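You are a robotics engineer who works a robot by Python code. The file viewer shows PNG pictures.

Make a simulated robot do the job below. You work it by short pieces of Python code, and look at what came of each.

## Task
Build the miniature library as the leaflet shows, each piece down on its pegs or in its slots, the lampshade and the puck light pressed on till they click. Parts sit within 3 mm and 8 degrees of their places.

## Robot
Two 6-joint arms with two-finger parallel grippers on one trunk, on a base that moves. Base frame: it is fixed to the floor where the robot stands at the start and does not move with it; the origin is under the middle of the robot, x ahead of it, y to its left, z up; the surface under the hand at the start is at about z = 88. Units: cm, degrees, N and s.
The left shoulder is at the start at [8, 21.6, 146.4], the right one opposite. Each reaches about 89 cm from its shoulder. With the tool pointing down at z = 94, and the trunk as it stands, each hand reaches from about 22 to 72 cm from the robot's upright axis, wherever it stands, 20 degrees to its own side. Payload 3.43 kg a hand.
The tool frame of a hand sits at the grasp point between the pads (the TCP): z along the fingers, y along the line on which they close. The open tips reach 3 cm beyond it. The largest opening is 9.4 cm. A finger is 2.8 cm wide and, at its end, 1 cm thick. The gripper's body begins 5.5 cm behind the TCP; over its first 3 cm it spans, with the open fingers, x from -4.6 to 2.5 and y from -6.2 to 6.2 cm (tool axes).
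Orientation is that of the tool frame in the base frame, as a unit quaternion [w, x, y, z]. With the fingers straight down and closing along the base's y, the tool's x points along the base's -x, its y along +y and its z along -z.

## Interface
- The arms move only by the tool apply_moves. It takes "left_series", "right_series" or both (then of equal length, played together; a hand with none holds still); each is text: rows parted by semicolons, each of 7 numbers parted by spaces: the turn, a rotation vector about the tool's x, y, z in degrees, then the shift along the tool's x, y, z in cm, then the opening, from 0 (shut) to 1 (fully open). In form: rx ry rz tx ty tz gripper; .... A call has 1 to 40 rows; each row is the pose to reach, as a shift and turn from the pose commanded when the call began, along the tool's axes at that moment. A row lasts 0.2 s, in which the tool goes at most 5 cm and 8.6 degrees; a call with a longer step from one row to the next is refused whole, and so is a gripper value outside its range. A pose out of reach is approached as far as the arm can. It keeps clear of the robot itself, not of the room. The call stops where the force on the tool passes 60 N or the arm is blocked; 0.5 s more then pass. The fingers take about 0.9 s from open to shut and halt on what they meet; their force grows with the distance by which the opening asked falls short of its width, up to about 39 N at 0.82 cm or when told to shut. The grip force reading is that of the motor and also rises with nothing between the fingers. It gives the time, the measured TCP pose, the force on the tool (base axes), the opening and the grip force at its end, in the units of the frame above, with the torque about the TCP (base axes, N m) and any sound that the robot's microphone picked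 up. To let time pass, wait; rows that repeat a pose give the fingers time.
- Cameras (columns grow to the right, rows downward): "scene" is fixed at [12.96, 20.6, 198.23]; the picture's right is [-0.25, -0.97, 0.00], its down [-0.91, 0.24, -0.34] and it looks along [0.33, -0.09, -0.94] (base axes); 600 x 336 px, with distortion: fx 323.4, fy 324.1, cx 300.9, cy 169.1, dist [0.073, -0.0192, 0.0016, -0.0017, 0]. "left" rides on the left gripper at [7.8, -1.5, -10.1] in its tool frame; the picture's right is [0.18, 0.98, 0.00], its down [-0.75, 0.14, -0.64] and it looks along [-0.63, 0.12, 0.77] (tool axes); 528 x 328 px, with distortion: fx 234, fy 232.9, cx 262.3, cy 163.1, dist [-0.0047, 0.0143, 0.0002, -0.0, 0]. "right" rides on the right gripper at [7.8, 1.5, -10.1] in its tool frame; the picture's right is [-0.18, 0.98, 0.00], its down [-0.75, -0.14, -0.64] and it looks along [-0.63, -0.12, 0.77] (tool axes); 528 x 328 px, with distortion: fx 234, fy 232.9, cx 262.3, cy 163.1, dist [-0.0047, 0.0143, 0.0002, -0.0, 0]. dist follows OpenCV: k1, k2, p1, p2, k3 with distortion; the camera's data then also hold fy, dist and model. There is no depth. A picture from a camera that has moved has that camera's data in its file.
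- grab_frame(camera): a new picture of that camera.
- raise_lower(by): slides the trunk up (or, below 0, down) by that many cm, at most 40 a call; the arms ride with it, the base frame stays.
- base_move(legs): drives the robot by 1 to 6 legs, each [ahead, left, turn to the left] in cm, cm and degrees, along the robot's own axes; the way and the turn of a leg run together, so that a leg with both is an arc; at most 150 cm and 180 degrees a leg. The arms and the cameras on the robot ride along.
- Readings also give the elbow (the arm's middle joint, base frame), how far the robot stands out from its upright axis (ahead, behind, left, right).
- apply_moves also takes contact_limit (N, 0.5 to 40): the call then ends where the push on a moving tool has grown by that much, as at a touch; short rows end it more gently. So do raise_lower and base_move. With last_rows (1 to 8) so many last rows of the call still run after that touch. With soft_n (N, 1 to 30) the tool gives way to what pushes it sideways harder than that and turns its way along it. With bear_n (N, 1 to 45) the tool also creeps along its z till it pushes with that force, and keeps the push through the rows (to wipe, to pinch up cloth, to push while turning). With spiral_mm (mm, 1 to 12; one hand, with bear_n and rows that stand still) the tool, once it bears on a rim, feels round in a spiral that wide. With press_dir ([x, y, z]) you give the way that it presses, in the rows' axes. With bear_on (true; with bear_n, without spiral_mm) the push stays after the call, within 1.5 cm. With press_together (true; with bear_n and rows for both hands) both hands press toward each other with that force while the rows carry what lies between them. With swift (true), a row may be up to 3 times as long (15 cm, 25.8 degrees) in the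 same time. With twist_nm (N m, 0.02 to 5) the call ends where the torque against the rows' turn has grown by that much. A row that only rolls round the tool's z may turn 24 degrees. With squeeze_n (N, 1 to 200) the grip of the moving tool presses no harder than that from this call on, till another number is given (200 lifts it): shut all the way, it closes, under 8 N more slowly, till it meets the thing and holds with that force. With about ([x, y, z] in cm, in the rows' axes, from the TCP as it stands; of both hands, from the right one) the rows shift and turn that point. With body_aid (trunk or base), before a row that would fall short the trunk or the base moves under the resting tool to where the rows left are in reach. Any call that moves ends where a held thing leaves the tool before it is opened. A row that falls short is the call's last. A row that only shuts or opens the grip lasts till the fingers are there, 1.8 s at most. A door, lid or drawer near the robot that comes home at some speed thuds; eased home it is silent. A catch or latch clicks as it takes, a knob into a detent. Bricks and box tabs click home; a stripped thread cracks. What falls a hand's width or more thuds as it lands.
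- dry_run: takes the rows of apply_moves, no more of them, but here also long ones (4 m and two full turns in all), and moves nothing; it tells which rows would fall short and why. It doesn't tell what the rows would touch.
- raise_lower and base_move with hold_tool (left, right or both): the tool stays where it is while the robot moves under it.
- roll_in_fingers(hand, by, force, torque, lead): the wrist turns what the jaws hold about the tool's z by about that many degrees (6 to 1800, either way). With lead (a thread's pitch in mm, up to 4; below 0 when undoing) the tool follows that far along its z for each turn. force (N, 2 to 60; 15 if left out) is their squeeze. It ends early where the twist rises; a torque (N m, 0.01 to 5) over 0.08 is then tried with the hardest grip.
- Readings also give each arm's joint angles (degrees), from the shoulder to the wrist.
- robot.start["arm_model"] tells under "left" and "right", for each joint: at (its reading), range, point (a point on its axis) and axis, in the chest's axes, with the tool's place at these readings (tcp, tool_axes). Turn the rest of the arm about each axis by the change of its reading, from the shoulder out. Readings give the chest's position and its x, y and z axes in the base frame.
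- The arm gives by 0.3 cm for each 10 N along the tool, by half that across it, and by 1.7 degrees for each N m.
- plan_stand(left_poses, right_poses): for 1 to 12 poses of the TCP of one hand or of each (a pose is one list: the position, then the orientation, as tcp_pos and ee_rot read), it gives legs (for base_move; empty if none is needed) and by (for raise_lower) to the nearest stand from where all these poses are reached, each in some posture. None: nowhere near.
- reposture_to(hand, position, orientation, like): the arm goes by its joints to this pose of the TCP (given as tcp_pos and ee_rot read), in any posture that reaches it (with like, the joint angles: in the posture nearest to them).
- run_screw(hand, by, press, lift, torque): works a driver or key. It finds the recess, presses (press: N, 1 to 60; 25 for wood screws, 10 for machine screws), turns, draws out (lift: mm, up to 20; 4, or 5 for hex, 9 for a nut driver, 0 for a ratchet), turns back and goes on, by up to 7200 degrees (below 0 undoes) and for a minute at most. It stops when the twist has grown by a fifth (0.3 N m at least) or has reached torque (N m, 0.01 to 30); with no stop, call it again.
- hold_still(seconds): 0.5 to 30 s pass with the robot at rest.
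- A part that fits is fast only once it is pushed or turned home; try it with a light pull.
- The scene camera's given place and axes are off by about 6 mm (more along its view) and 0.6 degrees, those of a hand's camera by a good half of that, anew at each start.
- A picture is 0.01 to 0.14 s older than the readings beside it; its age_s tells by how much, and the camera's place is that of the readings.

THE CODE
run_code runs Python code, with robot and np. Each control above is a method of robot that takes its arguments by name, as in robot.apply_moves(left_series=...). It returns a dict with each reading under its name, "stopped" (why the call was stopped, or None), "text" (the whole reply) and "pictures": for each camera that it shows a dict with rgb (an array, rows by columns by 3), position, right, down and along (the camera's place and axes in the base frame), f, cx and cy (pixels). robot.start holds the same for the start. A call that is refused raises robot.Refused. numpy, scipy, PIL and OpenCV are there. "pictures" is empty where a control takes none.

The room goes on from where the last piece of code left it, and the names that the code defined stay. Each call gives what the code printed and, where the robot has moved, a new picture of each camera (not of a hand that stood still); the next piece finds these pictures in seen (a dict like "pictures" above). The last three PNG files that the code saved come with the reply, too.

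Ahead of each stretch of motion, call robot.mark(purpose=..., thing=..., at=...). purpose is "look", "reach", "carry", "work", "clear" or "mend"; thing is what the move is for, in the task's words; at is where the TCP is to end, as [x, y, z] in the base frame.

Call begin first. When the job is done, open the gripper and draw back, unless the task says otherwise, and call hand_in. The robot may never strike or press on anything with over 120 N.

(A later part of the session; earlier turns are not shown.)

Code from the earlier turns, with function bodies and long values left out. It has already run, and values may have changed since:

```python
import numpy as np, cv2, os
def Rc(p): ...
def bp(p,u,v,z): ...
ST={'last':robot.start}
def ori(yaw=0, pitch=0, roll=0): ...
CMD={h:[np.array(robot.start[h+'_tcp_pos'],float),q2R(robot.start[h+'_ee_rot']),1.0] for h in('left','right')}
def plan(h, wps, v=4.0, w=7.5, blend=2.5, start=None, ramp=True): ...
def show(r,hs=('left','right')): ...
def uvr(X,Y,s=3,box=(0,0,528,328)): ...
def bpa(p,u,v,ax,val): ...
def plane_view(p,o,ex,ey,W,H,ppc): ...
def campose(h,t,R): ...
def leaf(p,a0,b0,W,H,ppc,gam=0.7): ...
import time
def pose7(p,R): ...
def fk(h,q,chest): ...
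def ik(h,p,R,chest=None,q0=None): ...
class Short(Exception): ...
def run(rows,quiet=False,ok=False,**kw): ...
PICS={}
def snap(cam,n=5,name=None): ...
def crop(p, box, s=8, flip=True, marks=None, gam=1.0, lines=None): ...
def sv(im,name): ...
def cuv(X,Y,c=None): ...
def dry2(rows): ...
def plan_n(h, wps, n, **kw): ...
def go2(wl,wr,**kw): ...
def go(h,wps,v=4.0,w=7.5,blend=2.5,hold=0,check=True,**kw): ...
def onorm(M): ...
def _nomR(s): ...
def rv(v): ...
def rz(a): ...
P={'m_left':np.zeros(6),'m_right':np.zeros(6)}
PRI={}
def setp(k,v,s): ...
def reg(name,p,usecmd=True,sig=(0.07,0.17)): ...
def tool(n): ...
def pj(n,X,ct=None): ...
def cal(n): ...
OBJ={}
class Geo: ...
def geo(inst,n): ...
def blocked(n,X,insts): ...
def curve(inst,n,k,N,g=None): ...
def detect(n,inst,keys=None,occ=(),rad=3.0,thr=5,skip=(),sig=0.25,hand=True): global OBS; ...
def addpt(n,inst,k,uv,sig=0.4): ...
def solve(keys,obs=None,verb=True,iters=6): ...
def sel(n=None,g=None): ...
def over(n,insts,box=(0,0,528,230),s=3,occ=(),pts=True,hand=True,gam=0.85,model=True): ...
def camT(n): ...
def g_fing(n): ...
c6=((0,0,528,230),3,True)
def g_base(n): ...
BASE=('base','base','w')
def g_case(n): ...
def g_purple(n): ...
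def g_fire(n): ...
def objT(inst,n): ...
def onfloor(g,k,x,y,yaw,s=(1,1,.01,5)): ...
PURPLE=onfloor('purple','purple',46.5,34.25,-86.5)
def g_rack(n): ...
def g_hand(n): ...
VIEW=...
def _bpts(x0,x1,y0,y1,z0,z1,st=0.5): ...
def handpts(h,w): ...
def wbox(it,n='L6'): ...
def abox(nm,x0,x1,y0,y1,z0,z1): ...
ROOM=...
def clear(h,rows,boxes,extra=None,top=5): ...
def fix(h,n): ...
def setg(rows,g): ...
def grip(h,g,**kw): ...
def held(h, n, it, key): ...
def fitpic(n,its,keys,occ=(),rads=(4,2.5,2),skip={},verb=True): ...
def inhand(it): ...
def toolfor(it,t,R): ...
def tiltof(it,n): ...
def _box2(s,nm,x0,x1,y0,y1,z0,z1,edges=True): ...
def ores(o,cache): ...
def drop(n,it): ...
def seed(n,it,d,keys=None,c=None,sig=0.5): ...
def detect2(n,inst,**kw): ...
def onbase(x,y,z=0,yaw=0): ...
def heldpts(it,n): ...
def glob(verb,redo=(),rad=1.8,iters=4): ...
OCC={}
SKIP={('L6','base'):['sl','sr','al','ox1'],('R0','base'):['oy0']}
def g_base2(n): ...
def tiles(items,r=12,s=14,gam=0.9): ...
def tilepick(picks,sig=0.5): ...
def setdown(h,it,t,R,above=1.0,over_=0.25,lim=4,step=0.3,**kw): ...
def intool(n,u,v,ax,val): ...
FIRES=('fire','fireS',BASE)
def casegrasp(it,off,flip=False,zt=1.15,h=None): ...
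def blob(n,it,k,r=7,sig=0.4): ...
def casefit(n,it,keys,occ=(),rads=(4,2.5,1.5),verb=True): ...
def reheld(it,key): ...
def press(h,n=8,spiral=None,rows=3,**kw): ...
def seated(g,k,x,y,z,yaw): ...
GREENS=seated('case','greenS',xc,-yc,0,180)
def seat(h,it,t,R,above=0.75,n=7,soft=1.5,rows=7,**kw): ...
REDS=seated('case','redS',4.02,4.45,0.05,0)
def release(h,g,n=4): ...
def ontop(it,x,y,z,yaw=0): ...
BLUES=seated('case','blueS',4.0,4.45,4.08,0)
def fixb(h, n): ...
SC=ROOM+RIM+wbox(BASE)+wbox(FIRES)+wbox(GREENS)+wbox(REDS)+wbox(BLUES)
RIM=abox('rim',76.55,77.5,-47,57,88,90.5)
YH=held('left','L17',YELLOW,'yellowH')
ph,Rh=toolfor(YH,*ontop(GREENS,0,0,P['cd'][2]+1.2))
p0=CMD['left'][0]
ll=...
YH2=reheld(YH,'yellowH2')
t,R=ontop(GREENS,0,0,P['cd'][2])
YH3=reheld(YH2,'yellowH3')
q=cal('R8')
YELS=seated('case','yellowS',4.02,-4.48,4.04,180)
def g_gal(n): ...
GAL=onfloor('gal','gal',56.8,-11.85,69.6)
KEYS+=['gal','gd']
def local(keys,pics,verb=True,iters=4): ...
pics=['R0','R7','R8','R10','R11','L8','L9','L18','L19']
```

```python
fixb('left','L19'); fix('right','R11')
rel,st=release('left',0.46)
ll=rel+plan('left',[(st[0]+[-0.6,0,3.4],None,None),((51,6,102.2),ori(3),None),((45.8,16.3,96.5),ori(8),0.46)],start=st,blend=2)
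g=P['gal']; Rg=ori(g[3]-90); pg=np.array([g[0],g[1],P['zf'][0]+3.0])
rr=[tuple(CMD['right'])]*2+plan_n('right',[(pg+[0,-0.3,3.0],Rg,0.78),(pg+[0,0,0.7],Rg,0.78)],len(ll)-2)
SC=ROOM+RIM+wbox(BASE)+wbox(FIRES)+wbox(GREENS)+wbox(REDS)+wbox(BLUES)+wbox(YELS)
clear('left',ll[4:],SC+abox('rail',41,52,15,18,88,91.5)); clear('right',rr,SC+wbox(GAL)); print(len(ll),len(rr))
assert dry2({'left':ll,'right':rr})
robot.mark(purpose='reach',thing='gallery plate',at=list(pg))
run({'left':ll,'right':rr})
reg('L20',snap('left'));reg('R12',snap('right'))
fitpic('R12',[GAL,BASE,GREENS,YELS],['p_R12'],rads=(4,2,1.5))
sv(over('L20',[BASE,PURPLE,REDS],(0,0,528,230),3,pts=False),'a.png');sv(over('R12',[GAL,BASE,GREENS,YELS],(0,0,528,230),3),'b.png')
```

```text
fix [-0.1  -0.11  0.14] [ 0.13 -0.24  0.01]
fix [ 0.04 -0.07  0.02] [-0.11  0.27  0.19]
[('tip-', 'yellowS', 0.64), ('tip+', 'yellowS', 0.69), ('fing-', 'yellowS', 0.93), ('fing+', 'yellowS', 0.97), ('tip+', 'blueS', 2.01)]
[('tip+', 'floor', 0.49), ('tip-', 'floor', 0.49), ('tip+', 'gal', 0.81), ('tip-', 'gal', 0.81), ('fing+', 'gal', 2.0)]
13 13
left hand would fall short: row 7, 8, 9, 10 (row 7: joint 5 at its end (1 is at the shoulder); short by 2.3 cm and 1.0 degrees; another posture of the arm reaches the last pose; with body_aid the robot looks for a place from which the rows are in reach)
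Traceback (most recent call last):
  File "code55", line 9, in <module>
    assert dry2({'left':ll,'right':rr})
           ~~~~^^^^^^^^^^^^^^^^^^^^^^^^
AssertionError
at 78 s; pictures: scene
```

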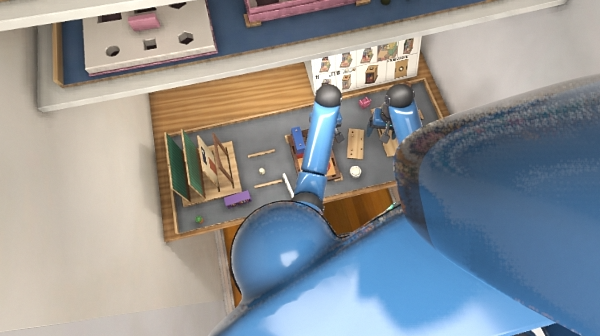

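```python
robot.mark(purpose='clear',thing='yellow bookcase',at=list(CMD['left'][0]+[0,0,4.3]))
grip('left',0.46,quiet=True)
def trunk(by):
    z0=ST['last']['chest position'][2]
    r=robot.raise_lower(by=by); ST['last']=r; show(r); print(r['trunk travel left (down, up)'])
    if r['stopped']: raise Short(r['stopped'])
    for h in CMD: CMD[h][0]=CMD[h][0]+[0,0,by]
trunk(4.3)
print(CMD['left'][0],CMD['right'][0])
ll=plan('left',[((51.5,6,102.5),ori(3,6),None),((45.8,16.3,96.5),ori(8),0.46)],blend=3)
rr=plan('right',[(pg+[0,-0.6,4.0],Rg,0.78),(pg+[0,0,0.7],Rg,0.78)],v=2.6)
ll=plan_n('left',[((51.5,6,102.5),ori(3,6),None),((45.8,16.3,96.5),ori(8),0.46)],len(rr),blend=3)
clear('left',ll,SC+abox('rail',41,52,15,18,88,91.5)); clear('right',rr,SC+wbox(GAL)); print(len(ll),len(rr))
assert dry2({'left':ll,'right':rr})
robot.mark(purpose='reach',thing='gallery plate',at=list(pg))
run({'left':ll,'right':rr})
reg('L20',snap('left'));reg('R12',snap('right'))
fitpic('R12',[GAL,BASE,GREENS,YELS],['p_R12'],rads=(4,2,1.5))
sv(over('L20',[BASE,PURPLE,REDS],(0,0,528,230),3,pts=False),'a.png');sv(over('R12',[GAL,BASE,GREENS,YELS],(0,0,528,230),3),'b.png')
```

```text
left tcp [ 59.99   0.58 103.73] z [-0.    -0.004 -1.   ] yaw -0.7 F [-0.2, -0.7, 0.2] T [0.0, -0.01, 0.01] w 4.34 gf 0.1 J [-26.9, 19.7, 0.0, 89.1, 0.0, -108.7, 26.0]
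right tcp [ 55.19 -18.99 103.22] z [-0.006 -0.001 -1.   ] yaw -21.8 F [0.5, 0.3, 0.1] T [-0.04, 0.0, -0.01] w 7.53 gf 0.0 J [-3.9, 4.7, 0.0, 108.7, -0.1, -113.8, 25.7]
t 80.3 chest [10.13, -0.02, 150.5] stopped: None []
[-83.8, 0.2]
[ 59.84759469   0.41551832 103.59823131] [ 55.03786119 -19.0669781  103.31639756]
[('tip-', 'yellowS', 1.45), ('tip+', 'blueS', 1.65), ('tip+', 'rail', 2.02), ('tip-', 'rail', 2.1), ('tip+', 'yellowS', 2.29)]
[('tip+', 'floor', 0.49), ('tip-', 'floor', 0.49), ('tip+', 'gal', 0.81), ('tip-', 'gal', 0.81), ('fing+', 'gal', 2.0)]
8 8
left tcp [45.73 16.31 96.74] z [-0.008 -0.005 -1.   ] yaw 8.0 F [-0.2, 1.2, 0.7] T [-0.02, 0.01, -0.04] w 4.34 gf 0.1 J [-10.6, -11.2, 0.0, 113.4, 0.3, -102.5, 18.4]
right tcp [ 56.79 -11.66  92.4 ] z [ 0.003 -0.005 -1.   ] yaw -20.6 F [-0.2, 0.2, -0.5] T [0.01, 0.01, 0.0] w 7.33 gf 0.0 J [-14.4, 6.8, 0.0, 86.2, -0.3, -92.8, 35.2]
t 82.5 chest [10.09, -0.01, 150.5] stopped: None ["left joints allow a turn about the tool's z of: [190.0, -150.0]", "right joints allow a turn about the tool's z of: [130.0, -200.0]"]
rms 0.37 med 0.22 n 599
  p_R12 [-0.01, 0.02, -0.01, -0.11, -0.03, -0.08] +- [0.01, 0.01, 0.01, 0.06, 0.08, 0.04]
at 83 s; pictures: scene, right, left, a.png, b.png
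```

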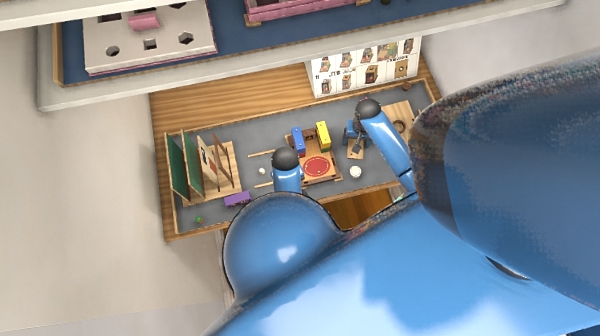

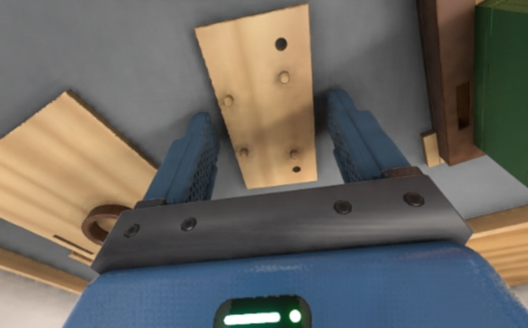

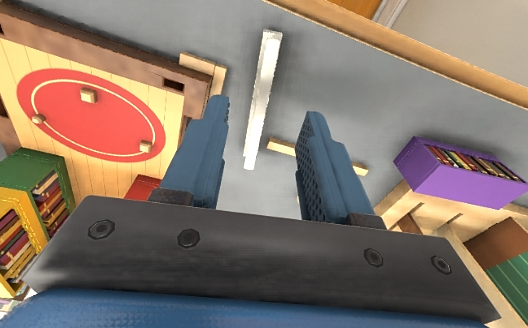

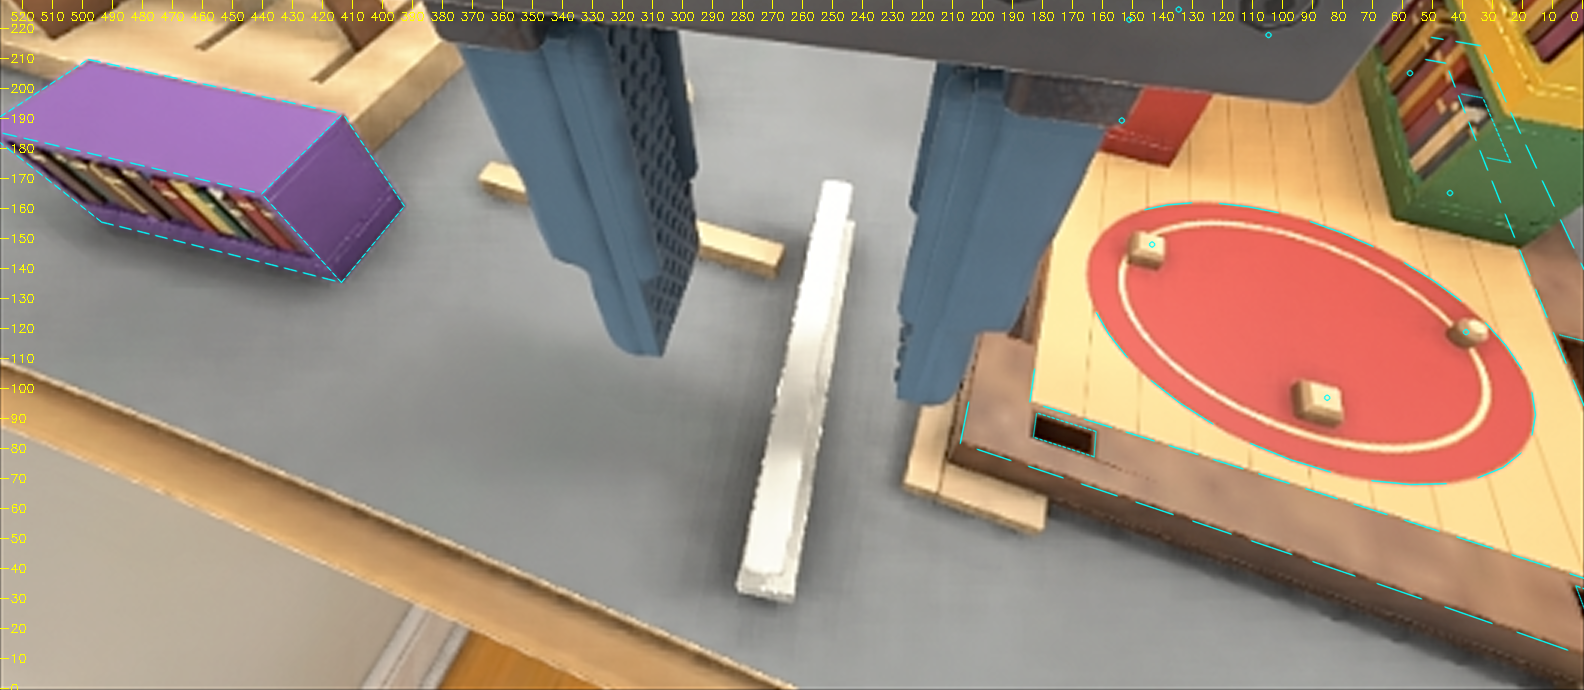

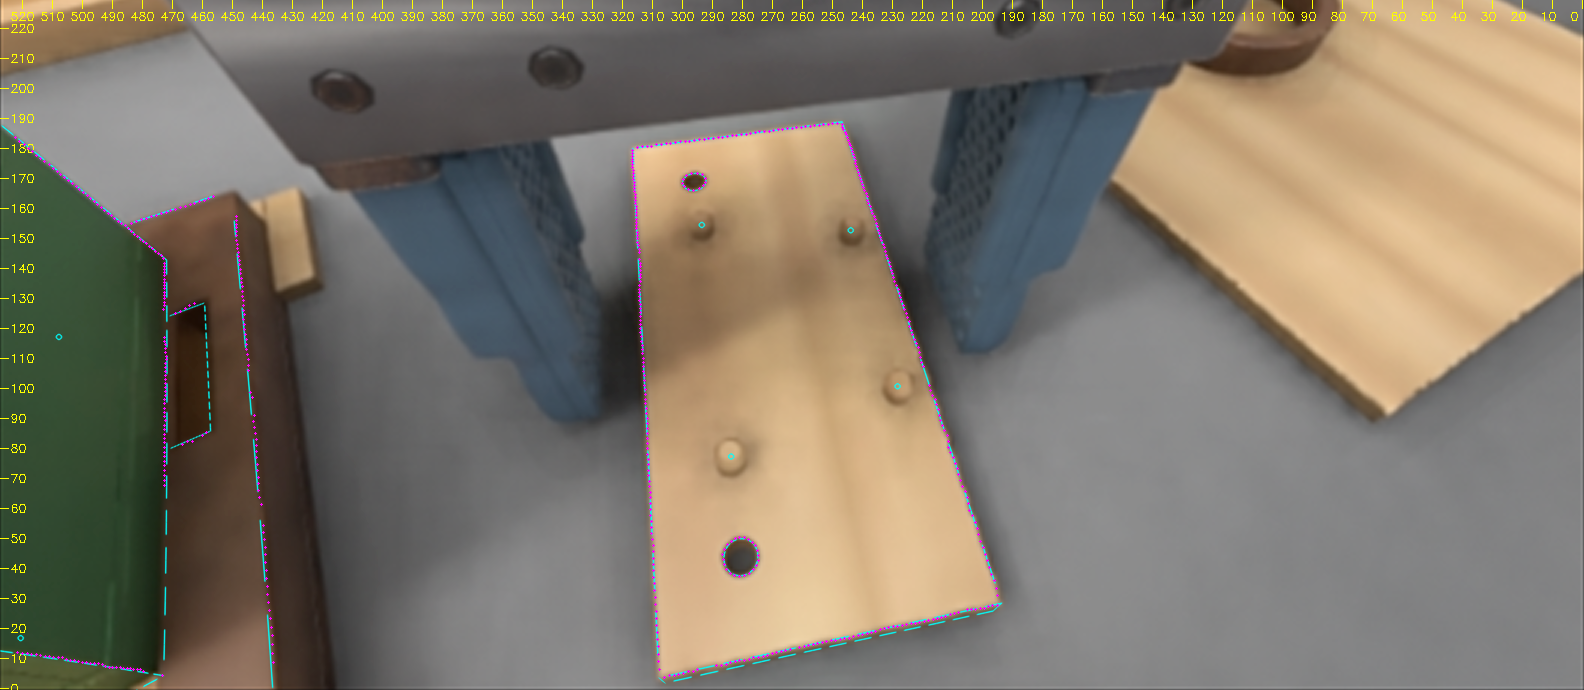

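```python
fitpic('L20',[BASE,PURPLE,REDS,GREENS],['p_L20'],occ=[YELS,BLUES],rads=(3,2))
for k,v in dict(cat=(1325,398),chair=(1151,244)).items(): addpt('L20',BASE,k,cuv(*v,c6),0.5)
addpt('L20',BASE,'table',cuv(1467,333,c6),0.5)
for k,v in {'p-':(701,226),'p+':(731,457),'r-':(851,231),'r+':(898,386)}.items(): addpt('R12',GAL,k,cuv(*v,c6),0.4)
VIEW['L20']=[BASE,PURPLE,REDS,GREENS];VIEW['R12']=[GAL,BASE,GREENS,YELS];OCC['L20']=[YELS,BLUES]
a=crop(PICS['L20'],(235,20,295,180),6,gam=1.8);b=crop(PICS['L6'],(0,85,90,170),9,gam=1.2);c_=crop(PICS['L5'],(70,70,130,125),9,gam=1.5);d=crop(PICS['L12'],(385,0,445,30),9,gam=1.5)
W=np.zeros((960,360+810+540,3),np.uint8);W[:,:360]=a;W[:765,360:1170]=b;W[:495,1170:]=c_;W[500:770,1170:]=d;sv(W,'a.png')
```

```text
rms 0.55 med 0.28 n 815
  p_L20 [-0.02, -0.03, 0.04, 0.04, 0.18, -0.07] +- [0.01, 0.01, 0.01, 0.03, 0.08, 0.02]
at 83 s; pictures: a.png
```

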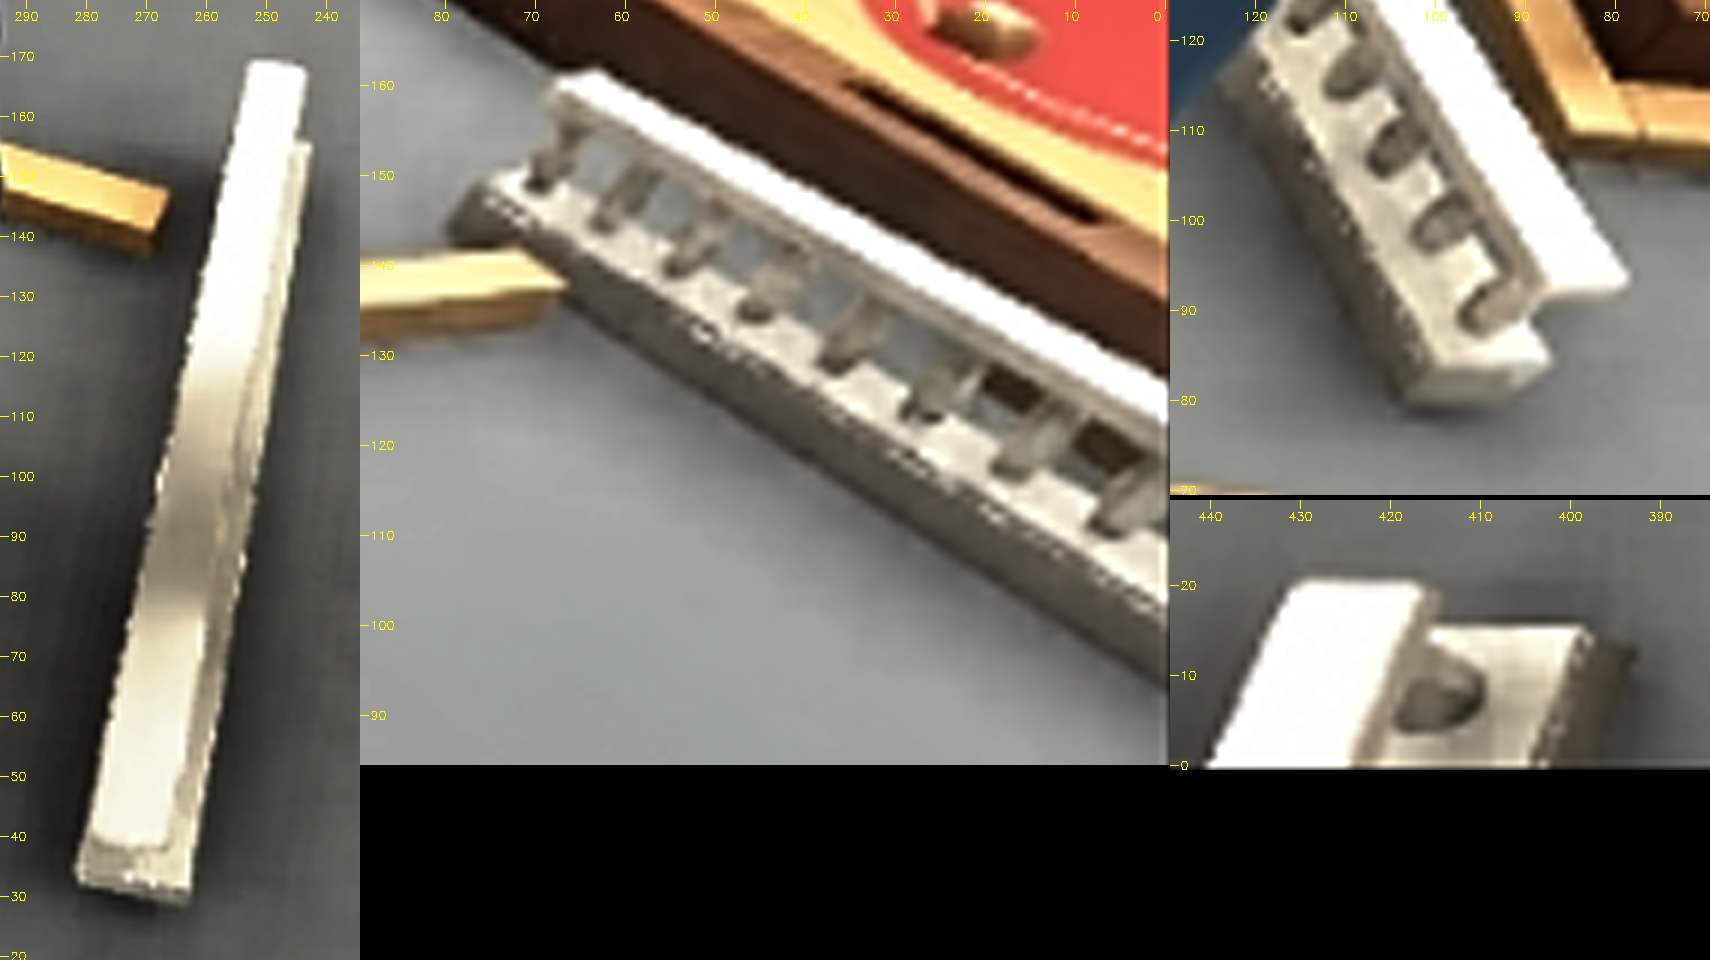

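```python
setp('ld',[5.3,0.6,0.8,5.3,0.38,2.2,2.5],[.3,.1,.2,.3,.1,.3,.3])
def g_rail(n):
    g=Geo();a,b,h,ta,tb,t0,t1=P['ld']; g.box('b',-a,a,-b,b,0,h); g.box('t',-ta,ta,-tb,tb,t0,t1); return g
OBJ['rail']=g_rail; RAIL=onfloor('rail','rail',46.3,16.2,8)
ca=((235,20,295,180),6,True);cb=((0,85,90,170),9,True);cc=((70,70,130,125),9,True);cd_=((385,0,445,30),9,True)
for k,v in dict(t111=(249,60),t101=(306,68),b101=(312,142),b010=(77,884),b000=(189,905),t011=(92,832),t001=(170,846)).items(): addpt('L20',RAIL,k,cuv(*v,ca),0.7)
for k,v in dict(t111=(548-360,80),t101=(598-360,70),b110=(445-360,228),b111=(474-360,180)).items(): addpt('L6',RAIL,k,cuv(*v,cb),0.7)
for k,v in dict(t001=(1629-1170,280),b010=(1408-1170,403),b001=(1550-1170,357),b011=(1428-1170,366)).items(): addpt('L5',RAIL,k,cuv(*v,cc),0.7)
for k,v in dict(t111=(1296-1170,80),t101=(1421-1170,82),b101=(1583-1170,126),b100=(1636-1170,150)).items(): addpt('L12',RAIL,k,cuv(*v,cd_),0.7)
solve(['rail','ld'],sel(None,['rail']))
for n in('L20','L6','L5','L12'): detect(n,RAIL,rad=1.3,skip=['tx00','tx10','ty00','ty10','tz','bx01','bx11'] if n!='L20' else ['tx00','tx10','ty00','ty10','tz','bx00','bx10','bz'],thr=8)
solve(['rail','ld'],sel(None,['rail']))
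a=over('L20',[RAIL],(235,20,295,180),6,gam=1.8);b=over('L6',[RAIL],(0,85,90,170),9,gam=1.2);c_=over('L5',[RAIL],(70,70,130,125),9,gam=1.5);d=over('L12',[RAIL],(385,0,445,30),9,gam=1.5)
W=np.zeros((960,360+810+540,3),np.uint8);W[:,:360]=a;W[:765,360:1170]=b;W[:495,1170:]=c_;W[500:770,1170:]=d;sv(W,'a.png')
```

```text
rms 0.49 med 0.20 n 38
  rail [46.52, 16.2, 88.8, 8.58] +- [0.01, 0.02, 0.01, 0.18]
  ld [5.0, 0.58, 0.88, 4.99, 0.38, 2.2, 2.58] +- [0.02, 0.03, 0.05, 0.02, 0.02, 0.3, 0.03]
rms 0.34 med 0.24 n 614
  rail [46.51, 16.2, 88.8, 8.38] +- [0.0, 0.0, 0.01, 0.06]
  ld [5.01, 0.6, 0.85, 5.0, 0.4, 2.2, 2.6] +- [0.0, 0.01, 0.02, 0.0, 0.0, 0.3, 0.01]
at 83 s; pictures: a.png
```

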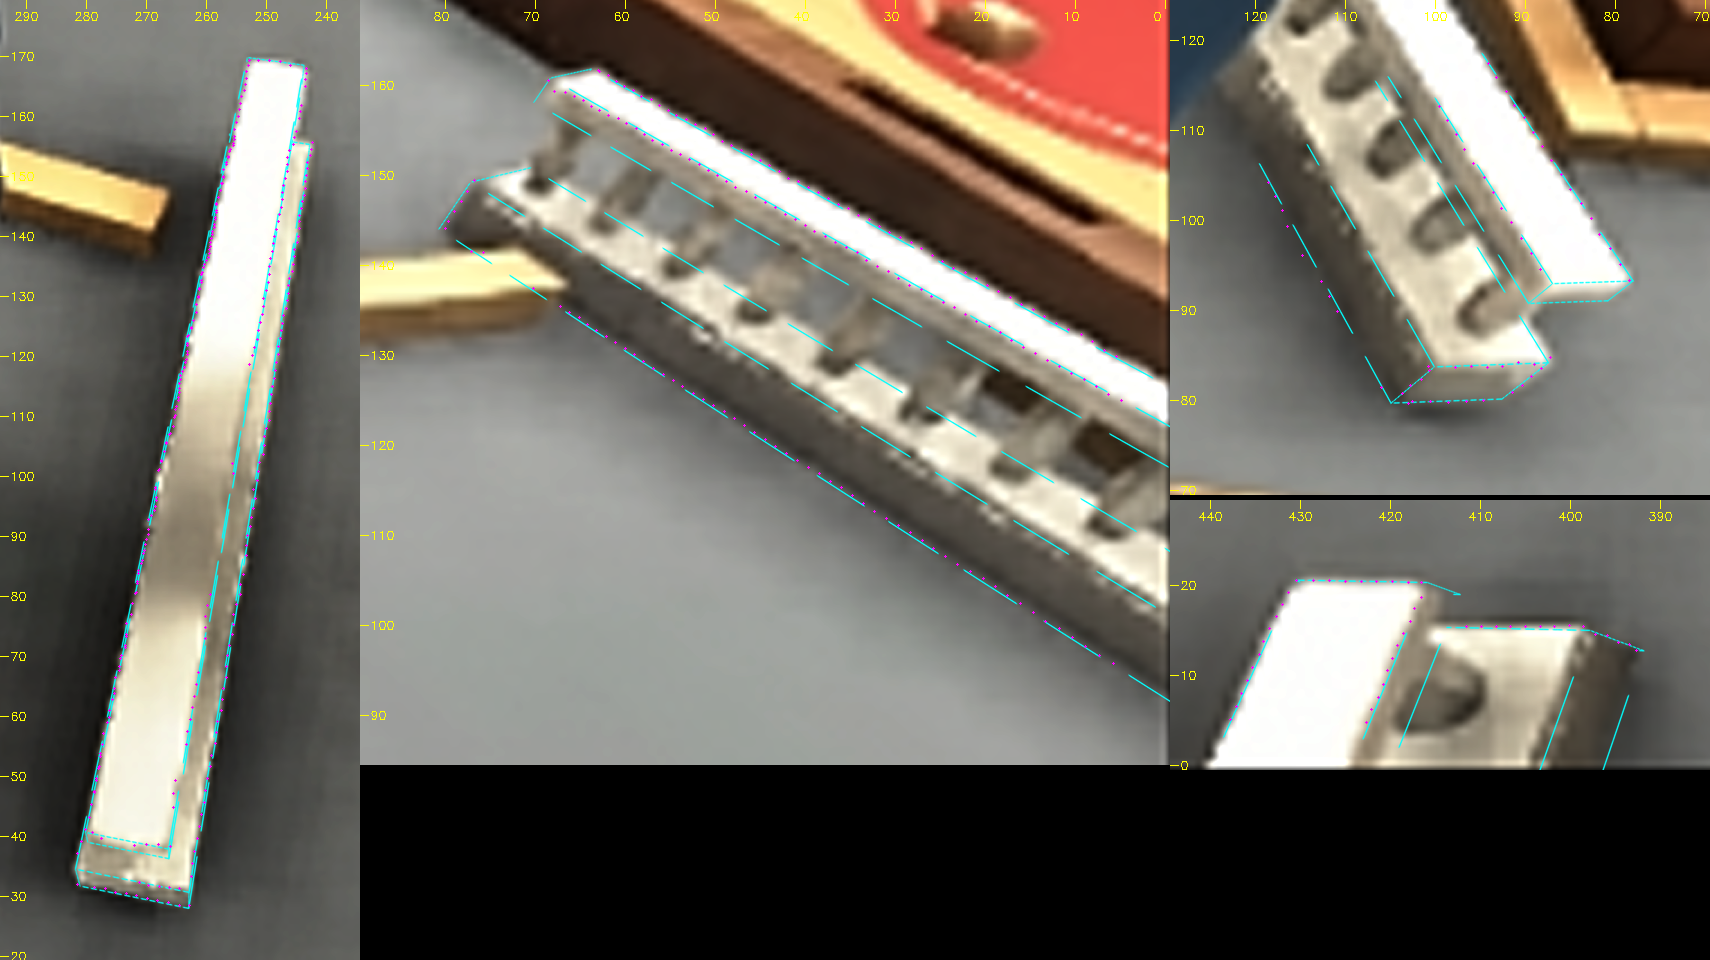

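```python
for n in('L20','L6','L5','L12'): VIEW[n].append(RAIL)
KEYS+=['rail','ld']; SKIP[('L20','rail')]=['tx00','tx10','ty00','ty10','tz','bx00','bx10','bz']
print('guide',bp(cal('L20'),*cuv(905,485,c6),89.3))
fix('left','L20');fix('right','R12')
zf=P['zf'][0]; v=P['rail']; pl=np.array([v[0],v[1],zf+3.28]);Rl=ori(v[3])
g=P['gal']; Rg=ori(g[3]-90); pg=np.array([g[0],g[1],zf+3.1])
ll=setg(plan('left',[(pl+[0,0,2.6],Rl,None),(pl,Rl,None)],v=1.1),0.255); ll+=[(pl,Rl,0.255),(pl,Rl,0)]
rr=plan_n('right',[(pg,Rg,0.7)],4); rr+=[(pg,Rg,0.7)]*(len(ll)-len(rr)-1)+[(pg,Rg,0)]
assert dry2({'left':ll,'right':rr})
robot.mark(purpose='reach',thing='gallery plate and railing',at=list(pg))
run({'left':ll,'right':rr},squeeze_n=20)
reg('L21',snap('left'));reg('R13',snap('right'))
fitpic('R13',[BASE,GREENS,YELS],['p_R13'],occ=[GAL],rads=(3,2),verb=False)
GAH=held('right','R13',GAL,'galH'); fitpic('R13',[GAH],['galH'],rads=(4,2,1.5)); print(tiltof(GAH,'R13'))
fitpic('L21',[BASE,PURPLE],['p_L21'],occ=[RAIL,REDS,GREENS],rads=(3,2),verb=False)
RS={'rail':['tx00','tx10','ty00','ty10','tz','bx00','bx10','bz']}
RAH=held('left','L21',RAIL,'railH'); fitpic('L21',[RAH],['railH'],rads=(3,2,1.5),skip=RS); print(tiltof(RAH,'L21'))
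sv(np.hstack([over('L21',[RAH],(220,0,320,220),4,gam=1.5),over('R13',[GAH],(170,0,370,220),4)]),'a.png')
```

```text
guide [44.67079346 13.1653652  89.3       ]
fix [-0.1   0.03  0.17] [-0.12  0.46 -0.07]
fix [-0.04  0.05 -0.04] [-0.28 -0.15 -0.16]
left tcp [46.86 16.28 92.17] z [ 0.006  0.002 -1.   ] yaw 8.5 F [-1.3, -0.1, 0.0] T [-0.03, -0.01, -0.01] w 1.16 gf 16.4 J [-10.9, -10.1, 0.0, 104.1, -0.2, -93.8, 19.1]
right tcp [ 56.86 -11.65  91.82] z [-0.003  0.005 -1.   ] yaw -20.6 F [0.6, 0.0, -0.3] T [0.02, -0.02, 0.05] w 5.66 gf 18.7 J [-13.9, 7.1, 0.0, 85.0, 0.4, -92.2, 34.7]
t 85.7 chest [10.05, 0.06, 150.4] stopped: None ["left joints allow a turn about the tool's z of: [190.0, -150.0]", "right joints allow a turn about the tool's z of: [130.0, -200.0]"]
rms 0.71 med 0.35 n 596
  galH [0.01, 0.01, -3.15, -0.42, -0.79, 1.79] +- [0.01, 0.01, 0.02, 0.07, 0.23, 0.75]
(array([ 56.75, -11.71,  88.73]), 'yaw 69.0', 'lean(x,y)', array([-0.1,  2. ]))
rms 0.38 med 0.17 n 776
  railH [-0.19, -0.02, -3.34, -0.31, -0.29, -1.4] +- [0.02, 0.01, 0.09, 0.13, 0.32, 0.16]
(array([46.55, 16.16, 88.72]), 'yaw 8.1', 'lean(x,y)', array([-1.4,  0.1]))
at 86 s; pictures: scene, right, left, a.png
```

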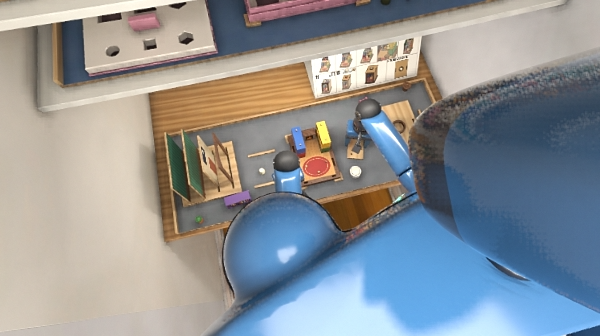

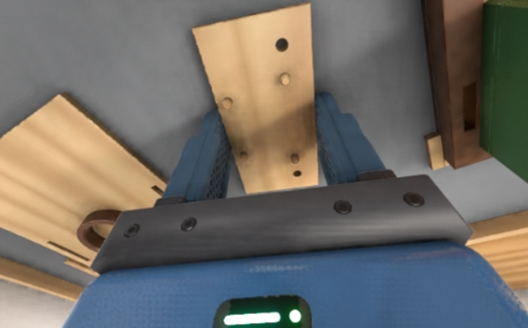

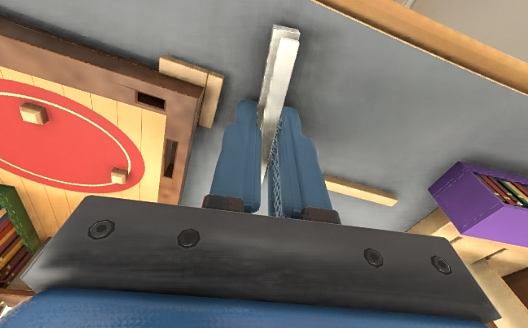

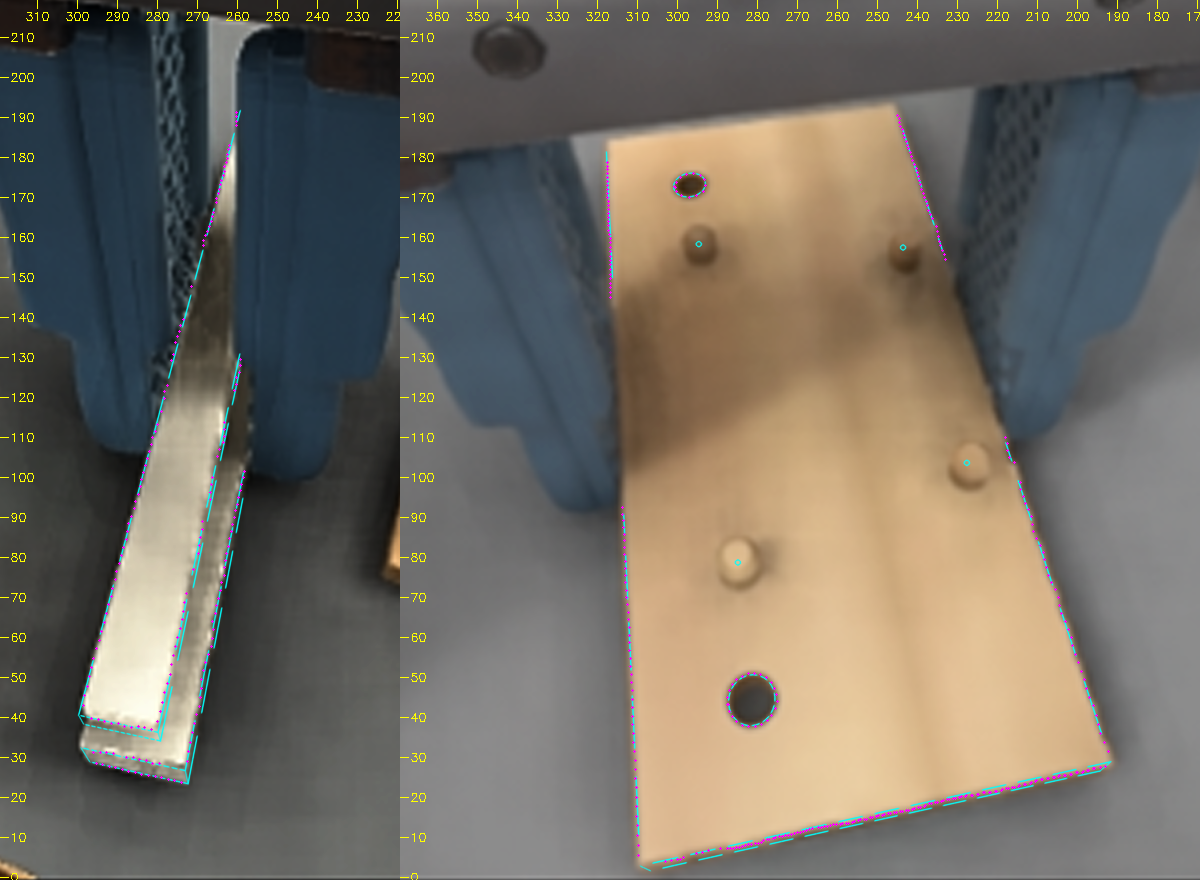

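```python
def tight(it,s=(.3,.3,.06,2,.4,.4)): PRI[it[1]]=(PRI[it[1]][0],np.array(s)); P[it[1]]=PRI[it[1]][0].copy()
tight(GAH); fitpic('R13',[GAH],['galH'],rads=(2,1.5)); print(tiltof(GAH,'R13'))
tight(RAH,(.3,.3,.06,2,.4,.15)); fitpic('L21',[RAH],['railH'],rads=(2.5,1.5),skip=RS); print(tiltof(RAH,'L21'))
fix('right','R13')
def galtarget(dz=0):
    a=ontop(BLUES,P['cd'][3],0,P['cd'][2])[0];b=ontop(YELS,-P['cd'][3],0,P['cd'][2])[0]; R=rz(np.degrees(np.arctan2(-(a-b)[0],(a-b)[1])))
    return (a+b)/2-R@[P['gd'][3],0,0]+[0,0,dz],R
ph,Rh=toolfor(GAH,*galtarget(1.2)); p0=CMD['right'][0]
rr=plan('right',[(p0+[0.3,0,8],ori(-32),None),(ph+[-1.5,-9,1.0],ori(-75),None),(ph+[0,-1.5,0.6],Rh,None),(ph,Rh,None)],blend=3)
clear('right',rr[1:],SC,heldpts(GAH,'R13')); print(len(rr),ph)
assert dry2({'right':rr})
robot.mark(purpose='carry',thing='gallery plate',at=list(ph))
run({'right':rr})
reg('R14',snap('right'))
sv(over('R14',[GAH,BASE,GREENS,YELS,REDS,BLUES],(0,0,528,230),3,pts=False),'a.png')
```

```text
rms 0.71 med 0.33 n 584
  galH [0.01, 0.02, -3.15, -0.4, -0.4, 0.25] +- [0.01, 0.01, 0.02, 0.07, 0.18, 0.35]
(array([ 56.73, -11.7 ,  88.73]), 'yaw 69.1', 'lean(x,y)', array([-0.3,  0.4]))
rms 0.39 med 0.18 n 772
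  railH [-0.21, -0.01, -3.38, -0.2, -0.15, -0.55] +- [0.01, 0.01, 0.05, 0.12, 0.23, 0.11]
(array([46.53, 16.17, 88.67]), 'yaw 8.2', 'lean(x,y)', array([-0.6,  0.1]))
fix [0.02 0.   0.05] [ 0.37  0.12 -0.46]
[('held', 'yellowS', 0.58), ('held', 'blueS', 1.19), ('tip-', 'yellowS', 1.81), ('tip+', 'yellowS', 1.82), ('tip-', 'blueS', 2.07)]
13 [ 61.41709738   4.79307622 102.94192112]
right tcp [ 61.29   4.92 102.78] z [ 0.008  0.008 -1.   ] yaw -90.2 F [-0.1, -0.3, -0.8] T [0.0, 0.01, 0.0] w 5.66 gf 18.2 J [-31.2, 25.1, 0.0, 78.9, 0.2, -103.2, 121.6]
t 88.7 chest [10.05, 0.08, 150.4] stopped: None ["right joints allow a turn about the tool's z of: [50.0, -290.0]"]
at 89 s; pictures: scene, right, a.png
```

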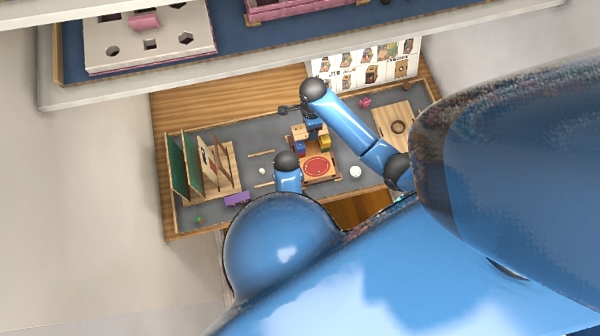

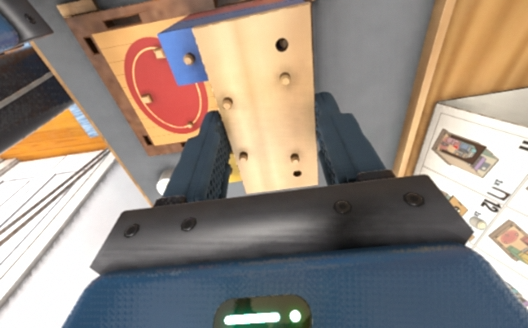

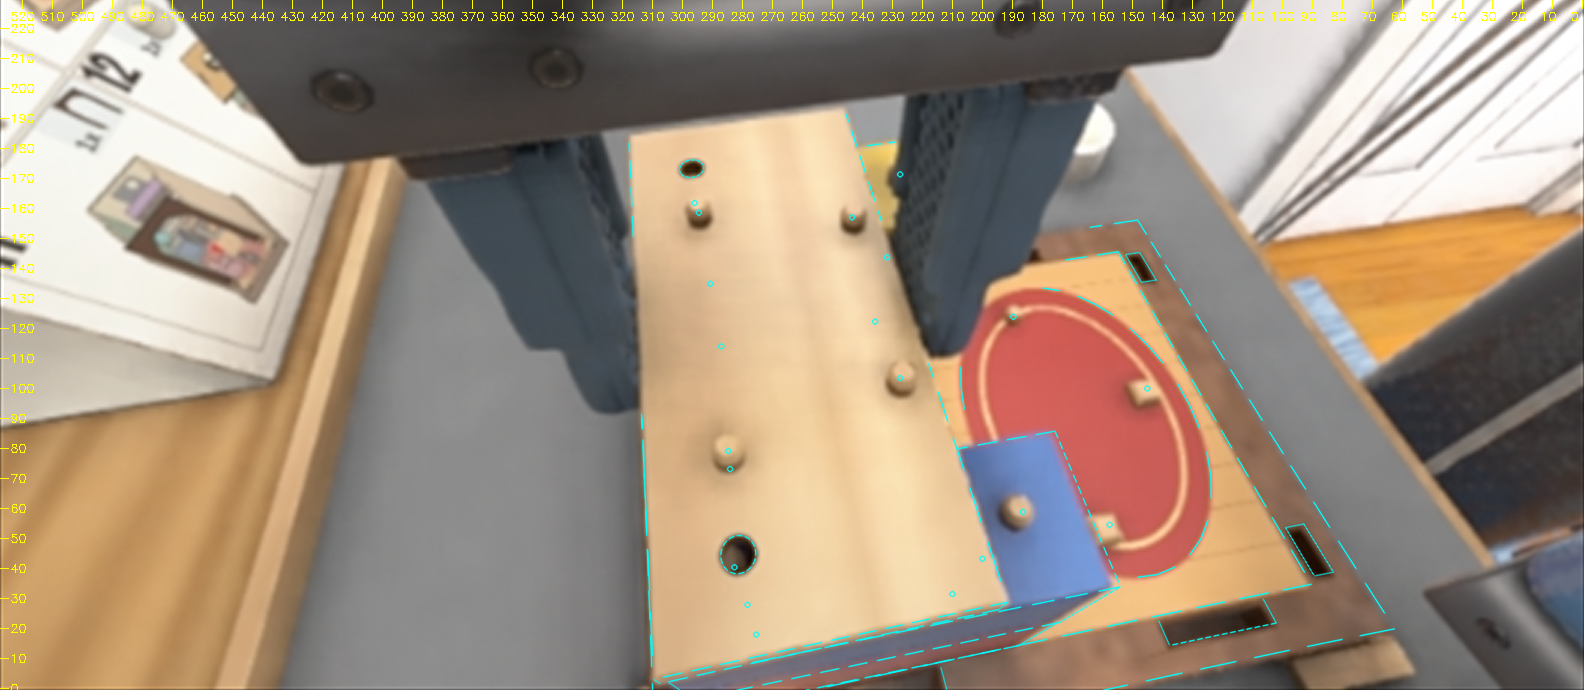

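```python
fitpic('R14',[BASE,BLUES,YELS],['p_R14'],occ=[GAH,REDS,GREENS],rads=(3,2),verb=False); blob('R14',BLUES,'p-')
GAH2=reheld(GAH,'galH2'); tight(GAH2,(.2,.2,.1,1,.4,.4)); fitpic('R14',[GAH2],['galH2'],rads=(2,1.5),verb=False)
VIEW['R13']=[BASE,GREENS,YELS,GAH];VIEW['R14']=[BASE,BLUES,YELS,GAH2];OCC['R14']=[REDS,GREENS];VIEW['L21']=[BASE,PURPLE,RAH];KEYS+=['galH','galH2','railH']
t0=time.time(); glob(['m_right','zf','base','blueS','yellowS','gd','galH2','p_R14','bp'],redo=['R14']); print(time.time()-t0)
print(tiltof(GAH2,'R14'),galtarget()[0],np.degrees(np.arctan2(galtarget()[1][1,0],1)))
sv(over('R14',[GAH2,BASE,GREENS,YELS,REDS,BLUES],(100,0,330,200),6),'a.png')
```

```text
rms 0.32 med 0.15 n 20550
  m_right [-0.53, 0.44, -0.06, 0.04, -0.05, -0.35] +- [0.01, 0.01, 0.02, 0.04, 0.05, 0.04]
  zf [88.74] +- [0.02]
  base [55.96, 4.92, 90.52, -0.66] +- [0.02, 0.01, 0.02, 0.04]
  bp [1.24, 6.83, 4.46, 7.02, -3.82, 3.58, -6.99, 0.58, 0.33, -3.81, -3.8] +- [0.03, 0.03, 0.02, 0.06, 0.03, 0.02, 0.02, 0.02, 0.1, 0.03, 0.03]
  blueS [4.04, 4.42, 4.08, -0.2] +- [0.02, 0.01, 0.01, 0.07]
  yellowS [4.02, -4.5, 4.06, 180.52] +- [0.15, 0.11, 0.12, 1.59]
  gd [2.86, 5.97, 0.66, 1.35, 4.47, 0.3, 1.3, 2.8, -2.15, 2.0] +- [0.0, 0.01, 0.01, 0.0, 0.01, 0.0, 0.01, 0.01, 0.01, 0.01]
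  galH2 [0.01, 0.0, -3.16, -0.24, -0.5, 0.41] +- [0.01, 0.01, 0.03, 0.08, 0.2, 0.35]
  p_R14 [-0.07, 0.04, 0.07, -0.04, -0.18, 0.16] +- [0.02, 0.02, 0.02, 0.07, 0.07, 0.05]
139.58500266075134
(array([61.27,  4.97, 99.73]), 'yaw -0.0', 'lean(x,y)', array([0. , 0.2])) [61.44616292  4.82431239 98.58065011] -0.7866597321015614
at 89 s; pictures: a.png
```

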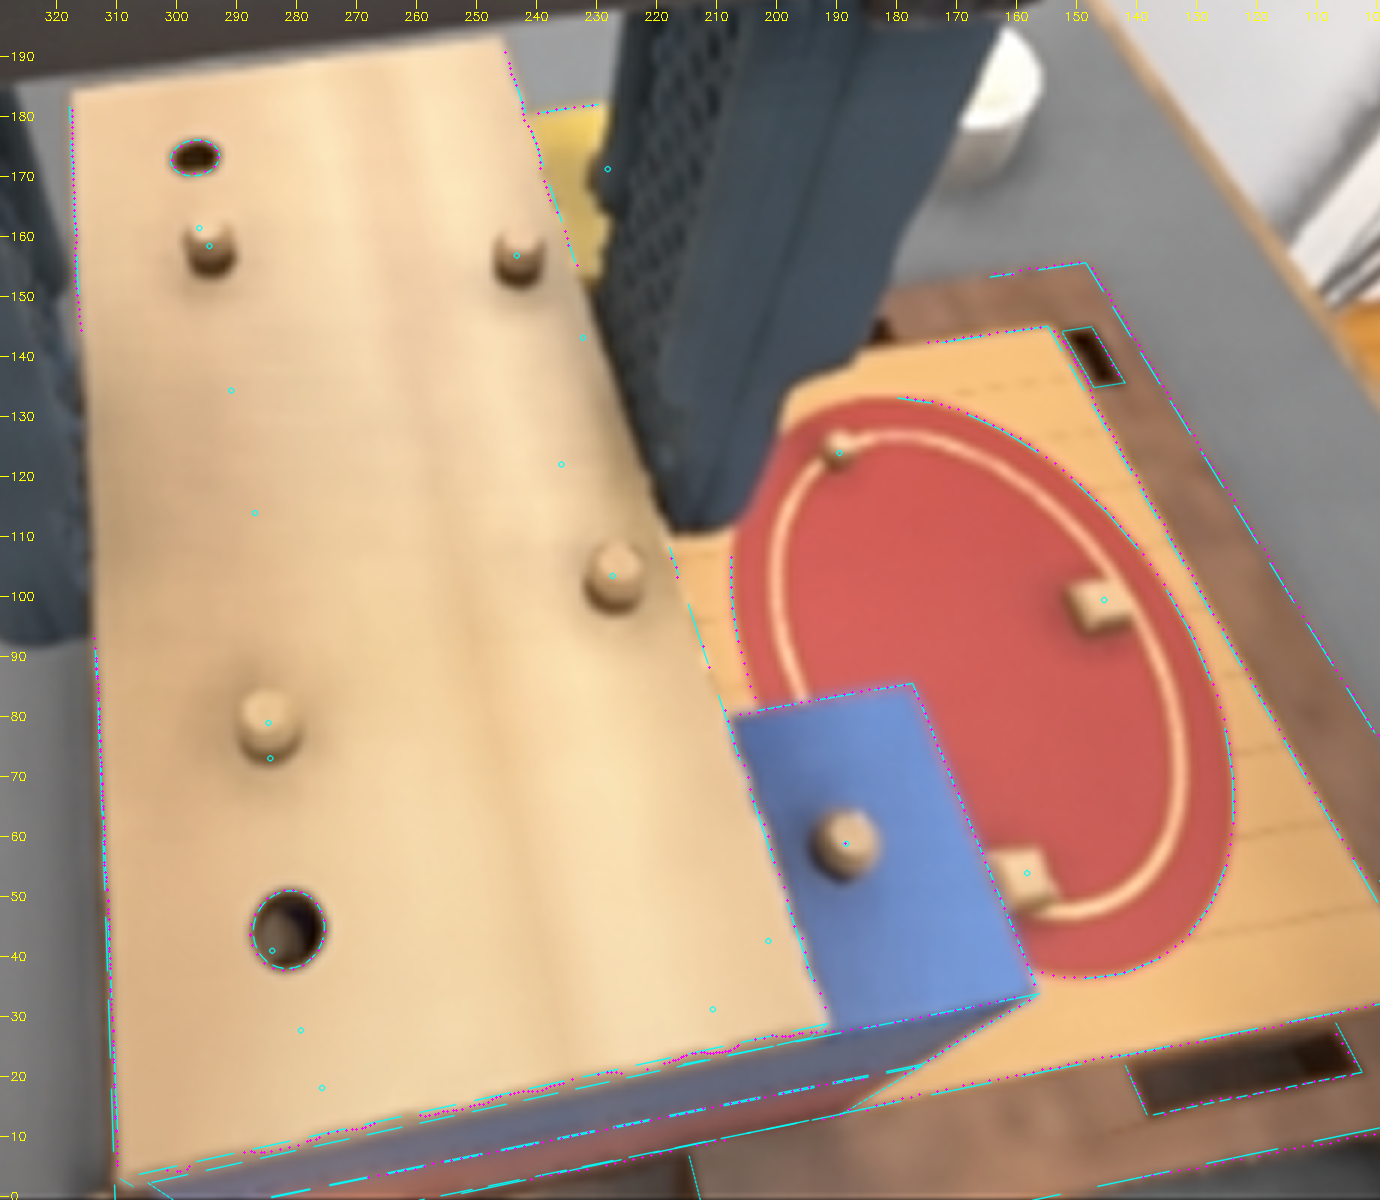

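```python
fix('right','R14')
t,R=galtarget()
robot.mark(purpose='carry',thing='gallery plate',at=list(toolfor(GAH2,t,R)[0]))
r=seat('right',GAH2,t,R,above=0.75,n=5,rows=8)
reg('R15',snap('right'),usecmd=False)
fitpic('R15',[BASE,BLUES],['p_R15'],occ=[GAH2,REDS,GREENS],rads=(3,2))
GAH3=reheld(GAH2,'galH3'); tight(GAH3,(.2,.2,.2,1,2,.6)); fitpic('R15',[GAH3],['galH3'],rads=(2,1.5)); print(tiltof(GAH3,'R15'),t)
sv(over('R15',[GAH3,BASE,BLUES],(150,0,330,200),5,model=False,pts=False),'a.png')
```

```text
fix [-0.18  0.15 -0.05] [-0.14 -0.13  0.61]
right tcp [ 61.42   4.69 101.65] z [ 0.006  0.008 -1.   ] yaw -90.9 F [-1.5, -0.1, 3.8] T [-0.07, 0.13, -0.02] w 5.66 gf 18.5 J [-30.9, 25.2, 0.0, 76.6, 0.2, -101.4, 122.1]
t 91.2 chest [9.82, -0.05, 150.43] stopped: None ["right joints allow a turn about the tool's z of: [50.0, -290.0]"]
height over seat -0.09 xy [ 0.01 -0.1 ]
rms 0.36 med 0.21 n 730
  p_R15 [0.04, 0.03, 0.08, -0.02, -0.17, -0.12] +- [0.01, 0.01, 0.01, 0.04, 0.04, 0.03]
rms 0.38 med 0.21 n 993
  galH3 [0.01, -0.0, -3.18, -0.19, -0.44, 0.41] +- [0.01, 0.01, 0.02, 0.06, 0.22, 0.46]
(array([61.48,  4.75, 98.58]), 'yaw -0.8', 'lean(x,y)', array([0.2, 0.3])) [61.44616292  4.82431239 98.58065011]
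at 91 s; pictures: scene, right, a.png
```

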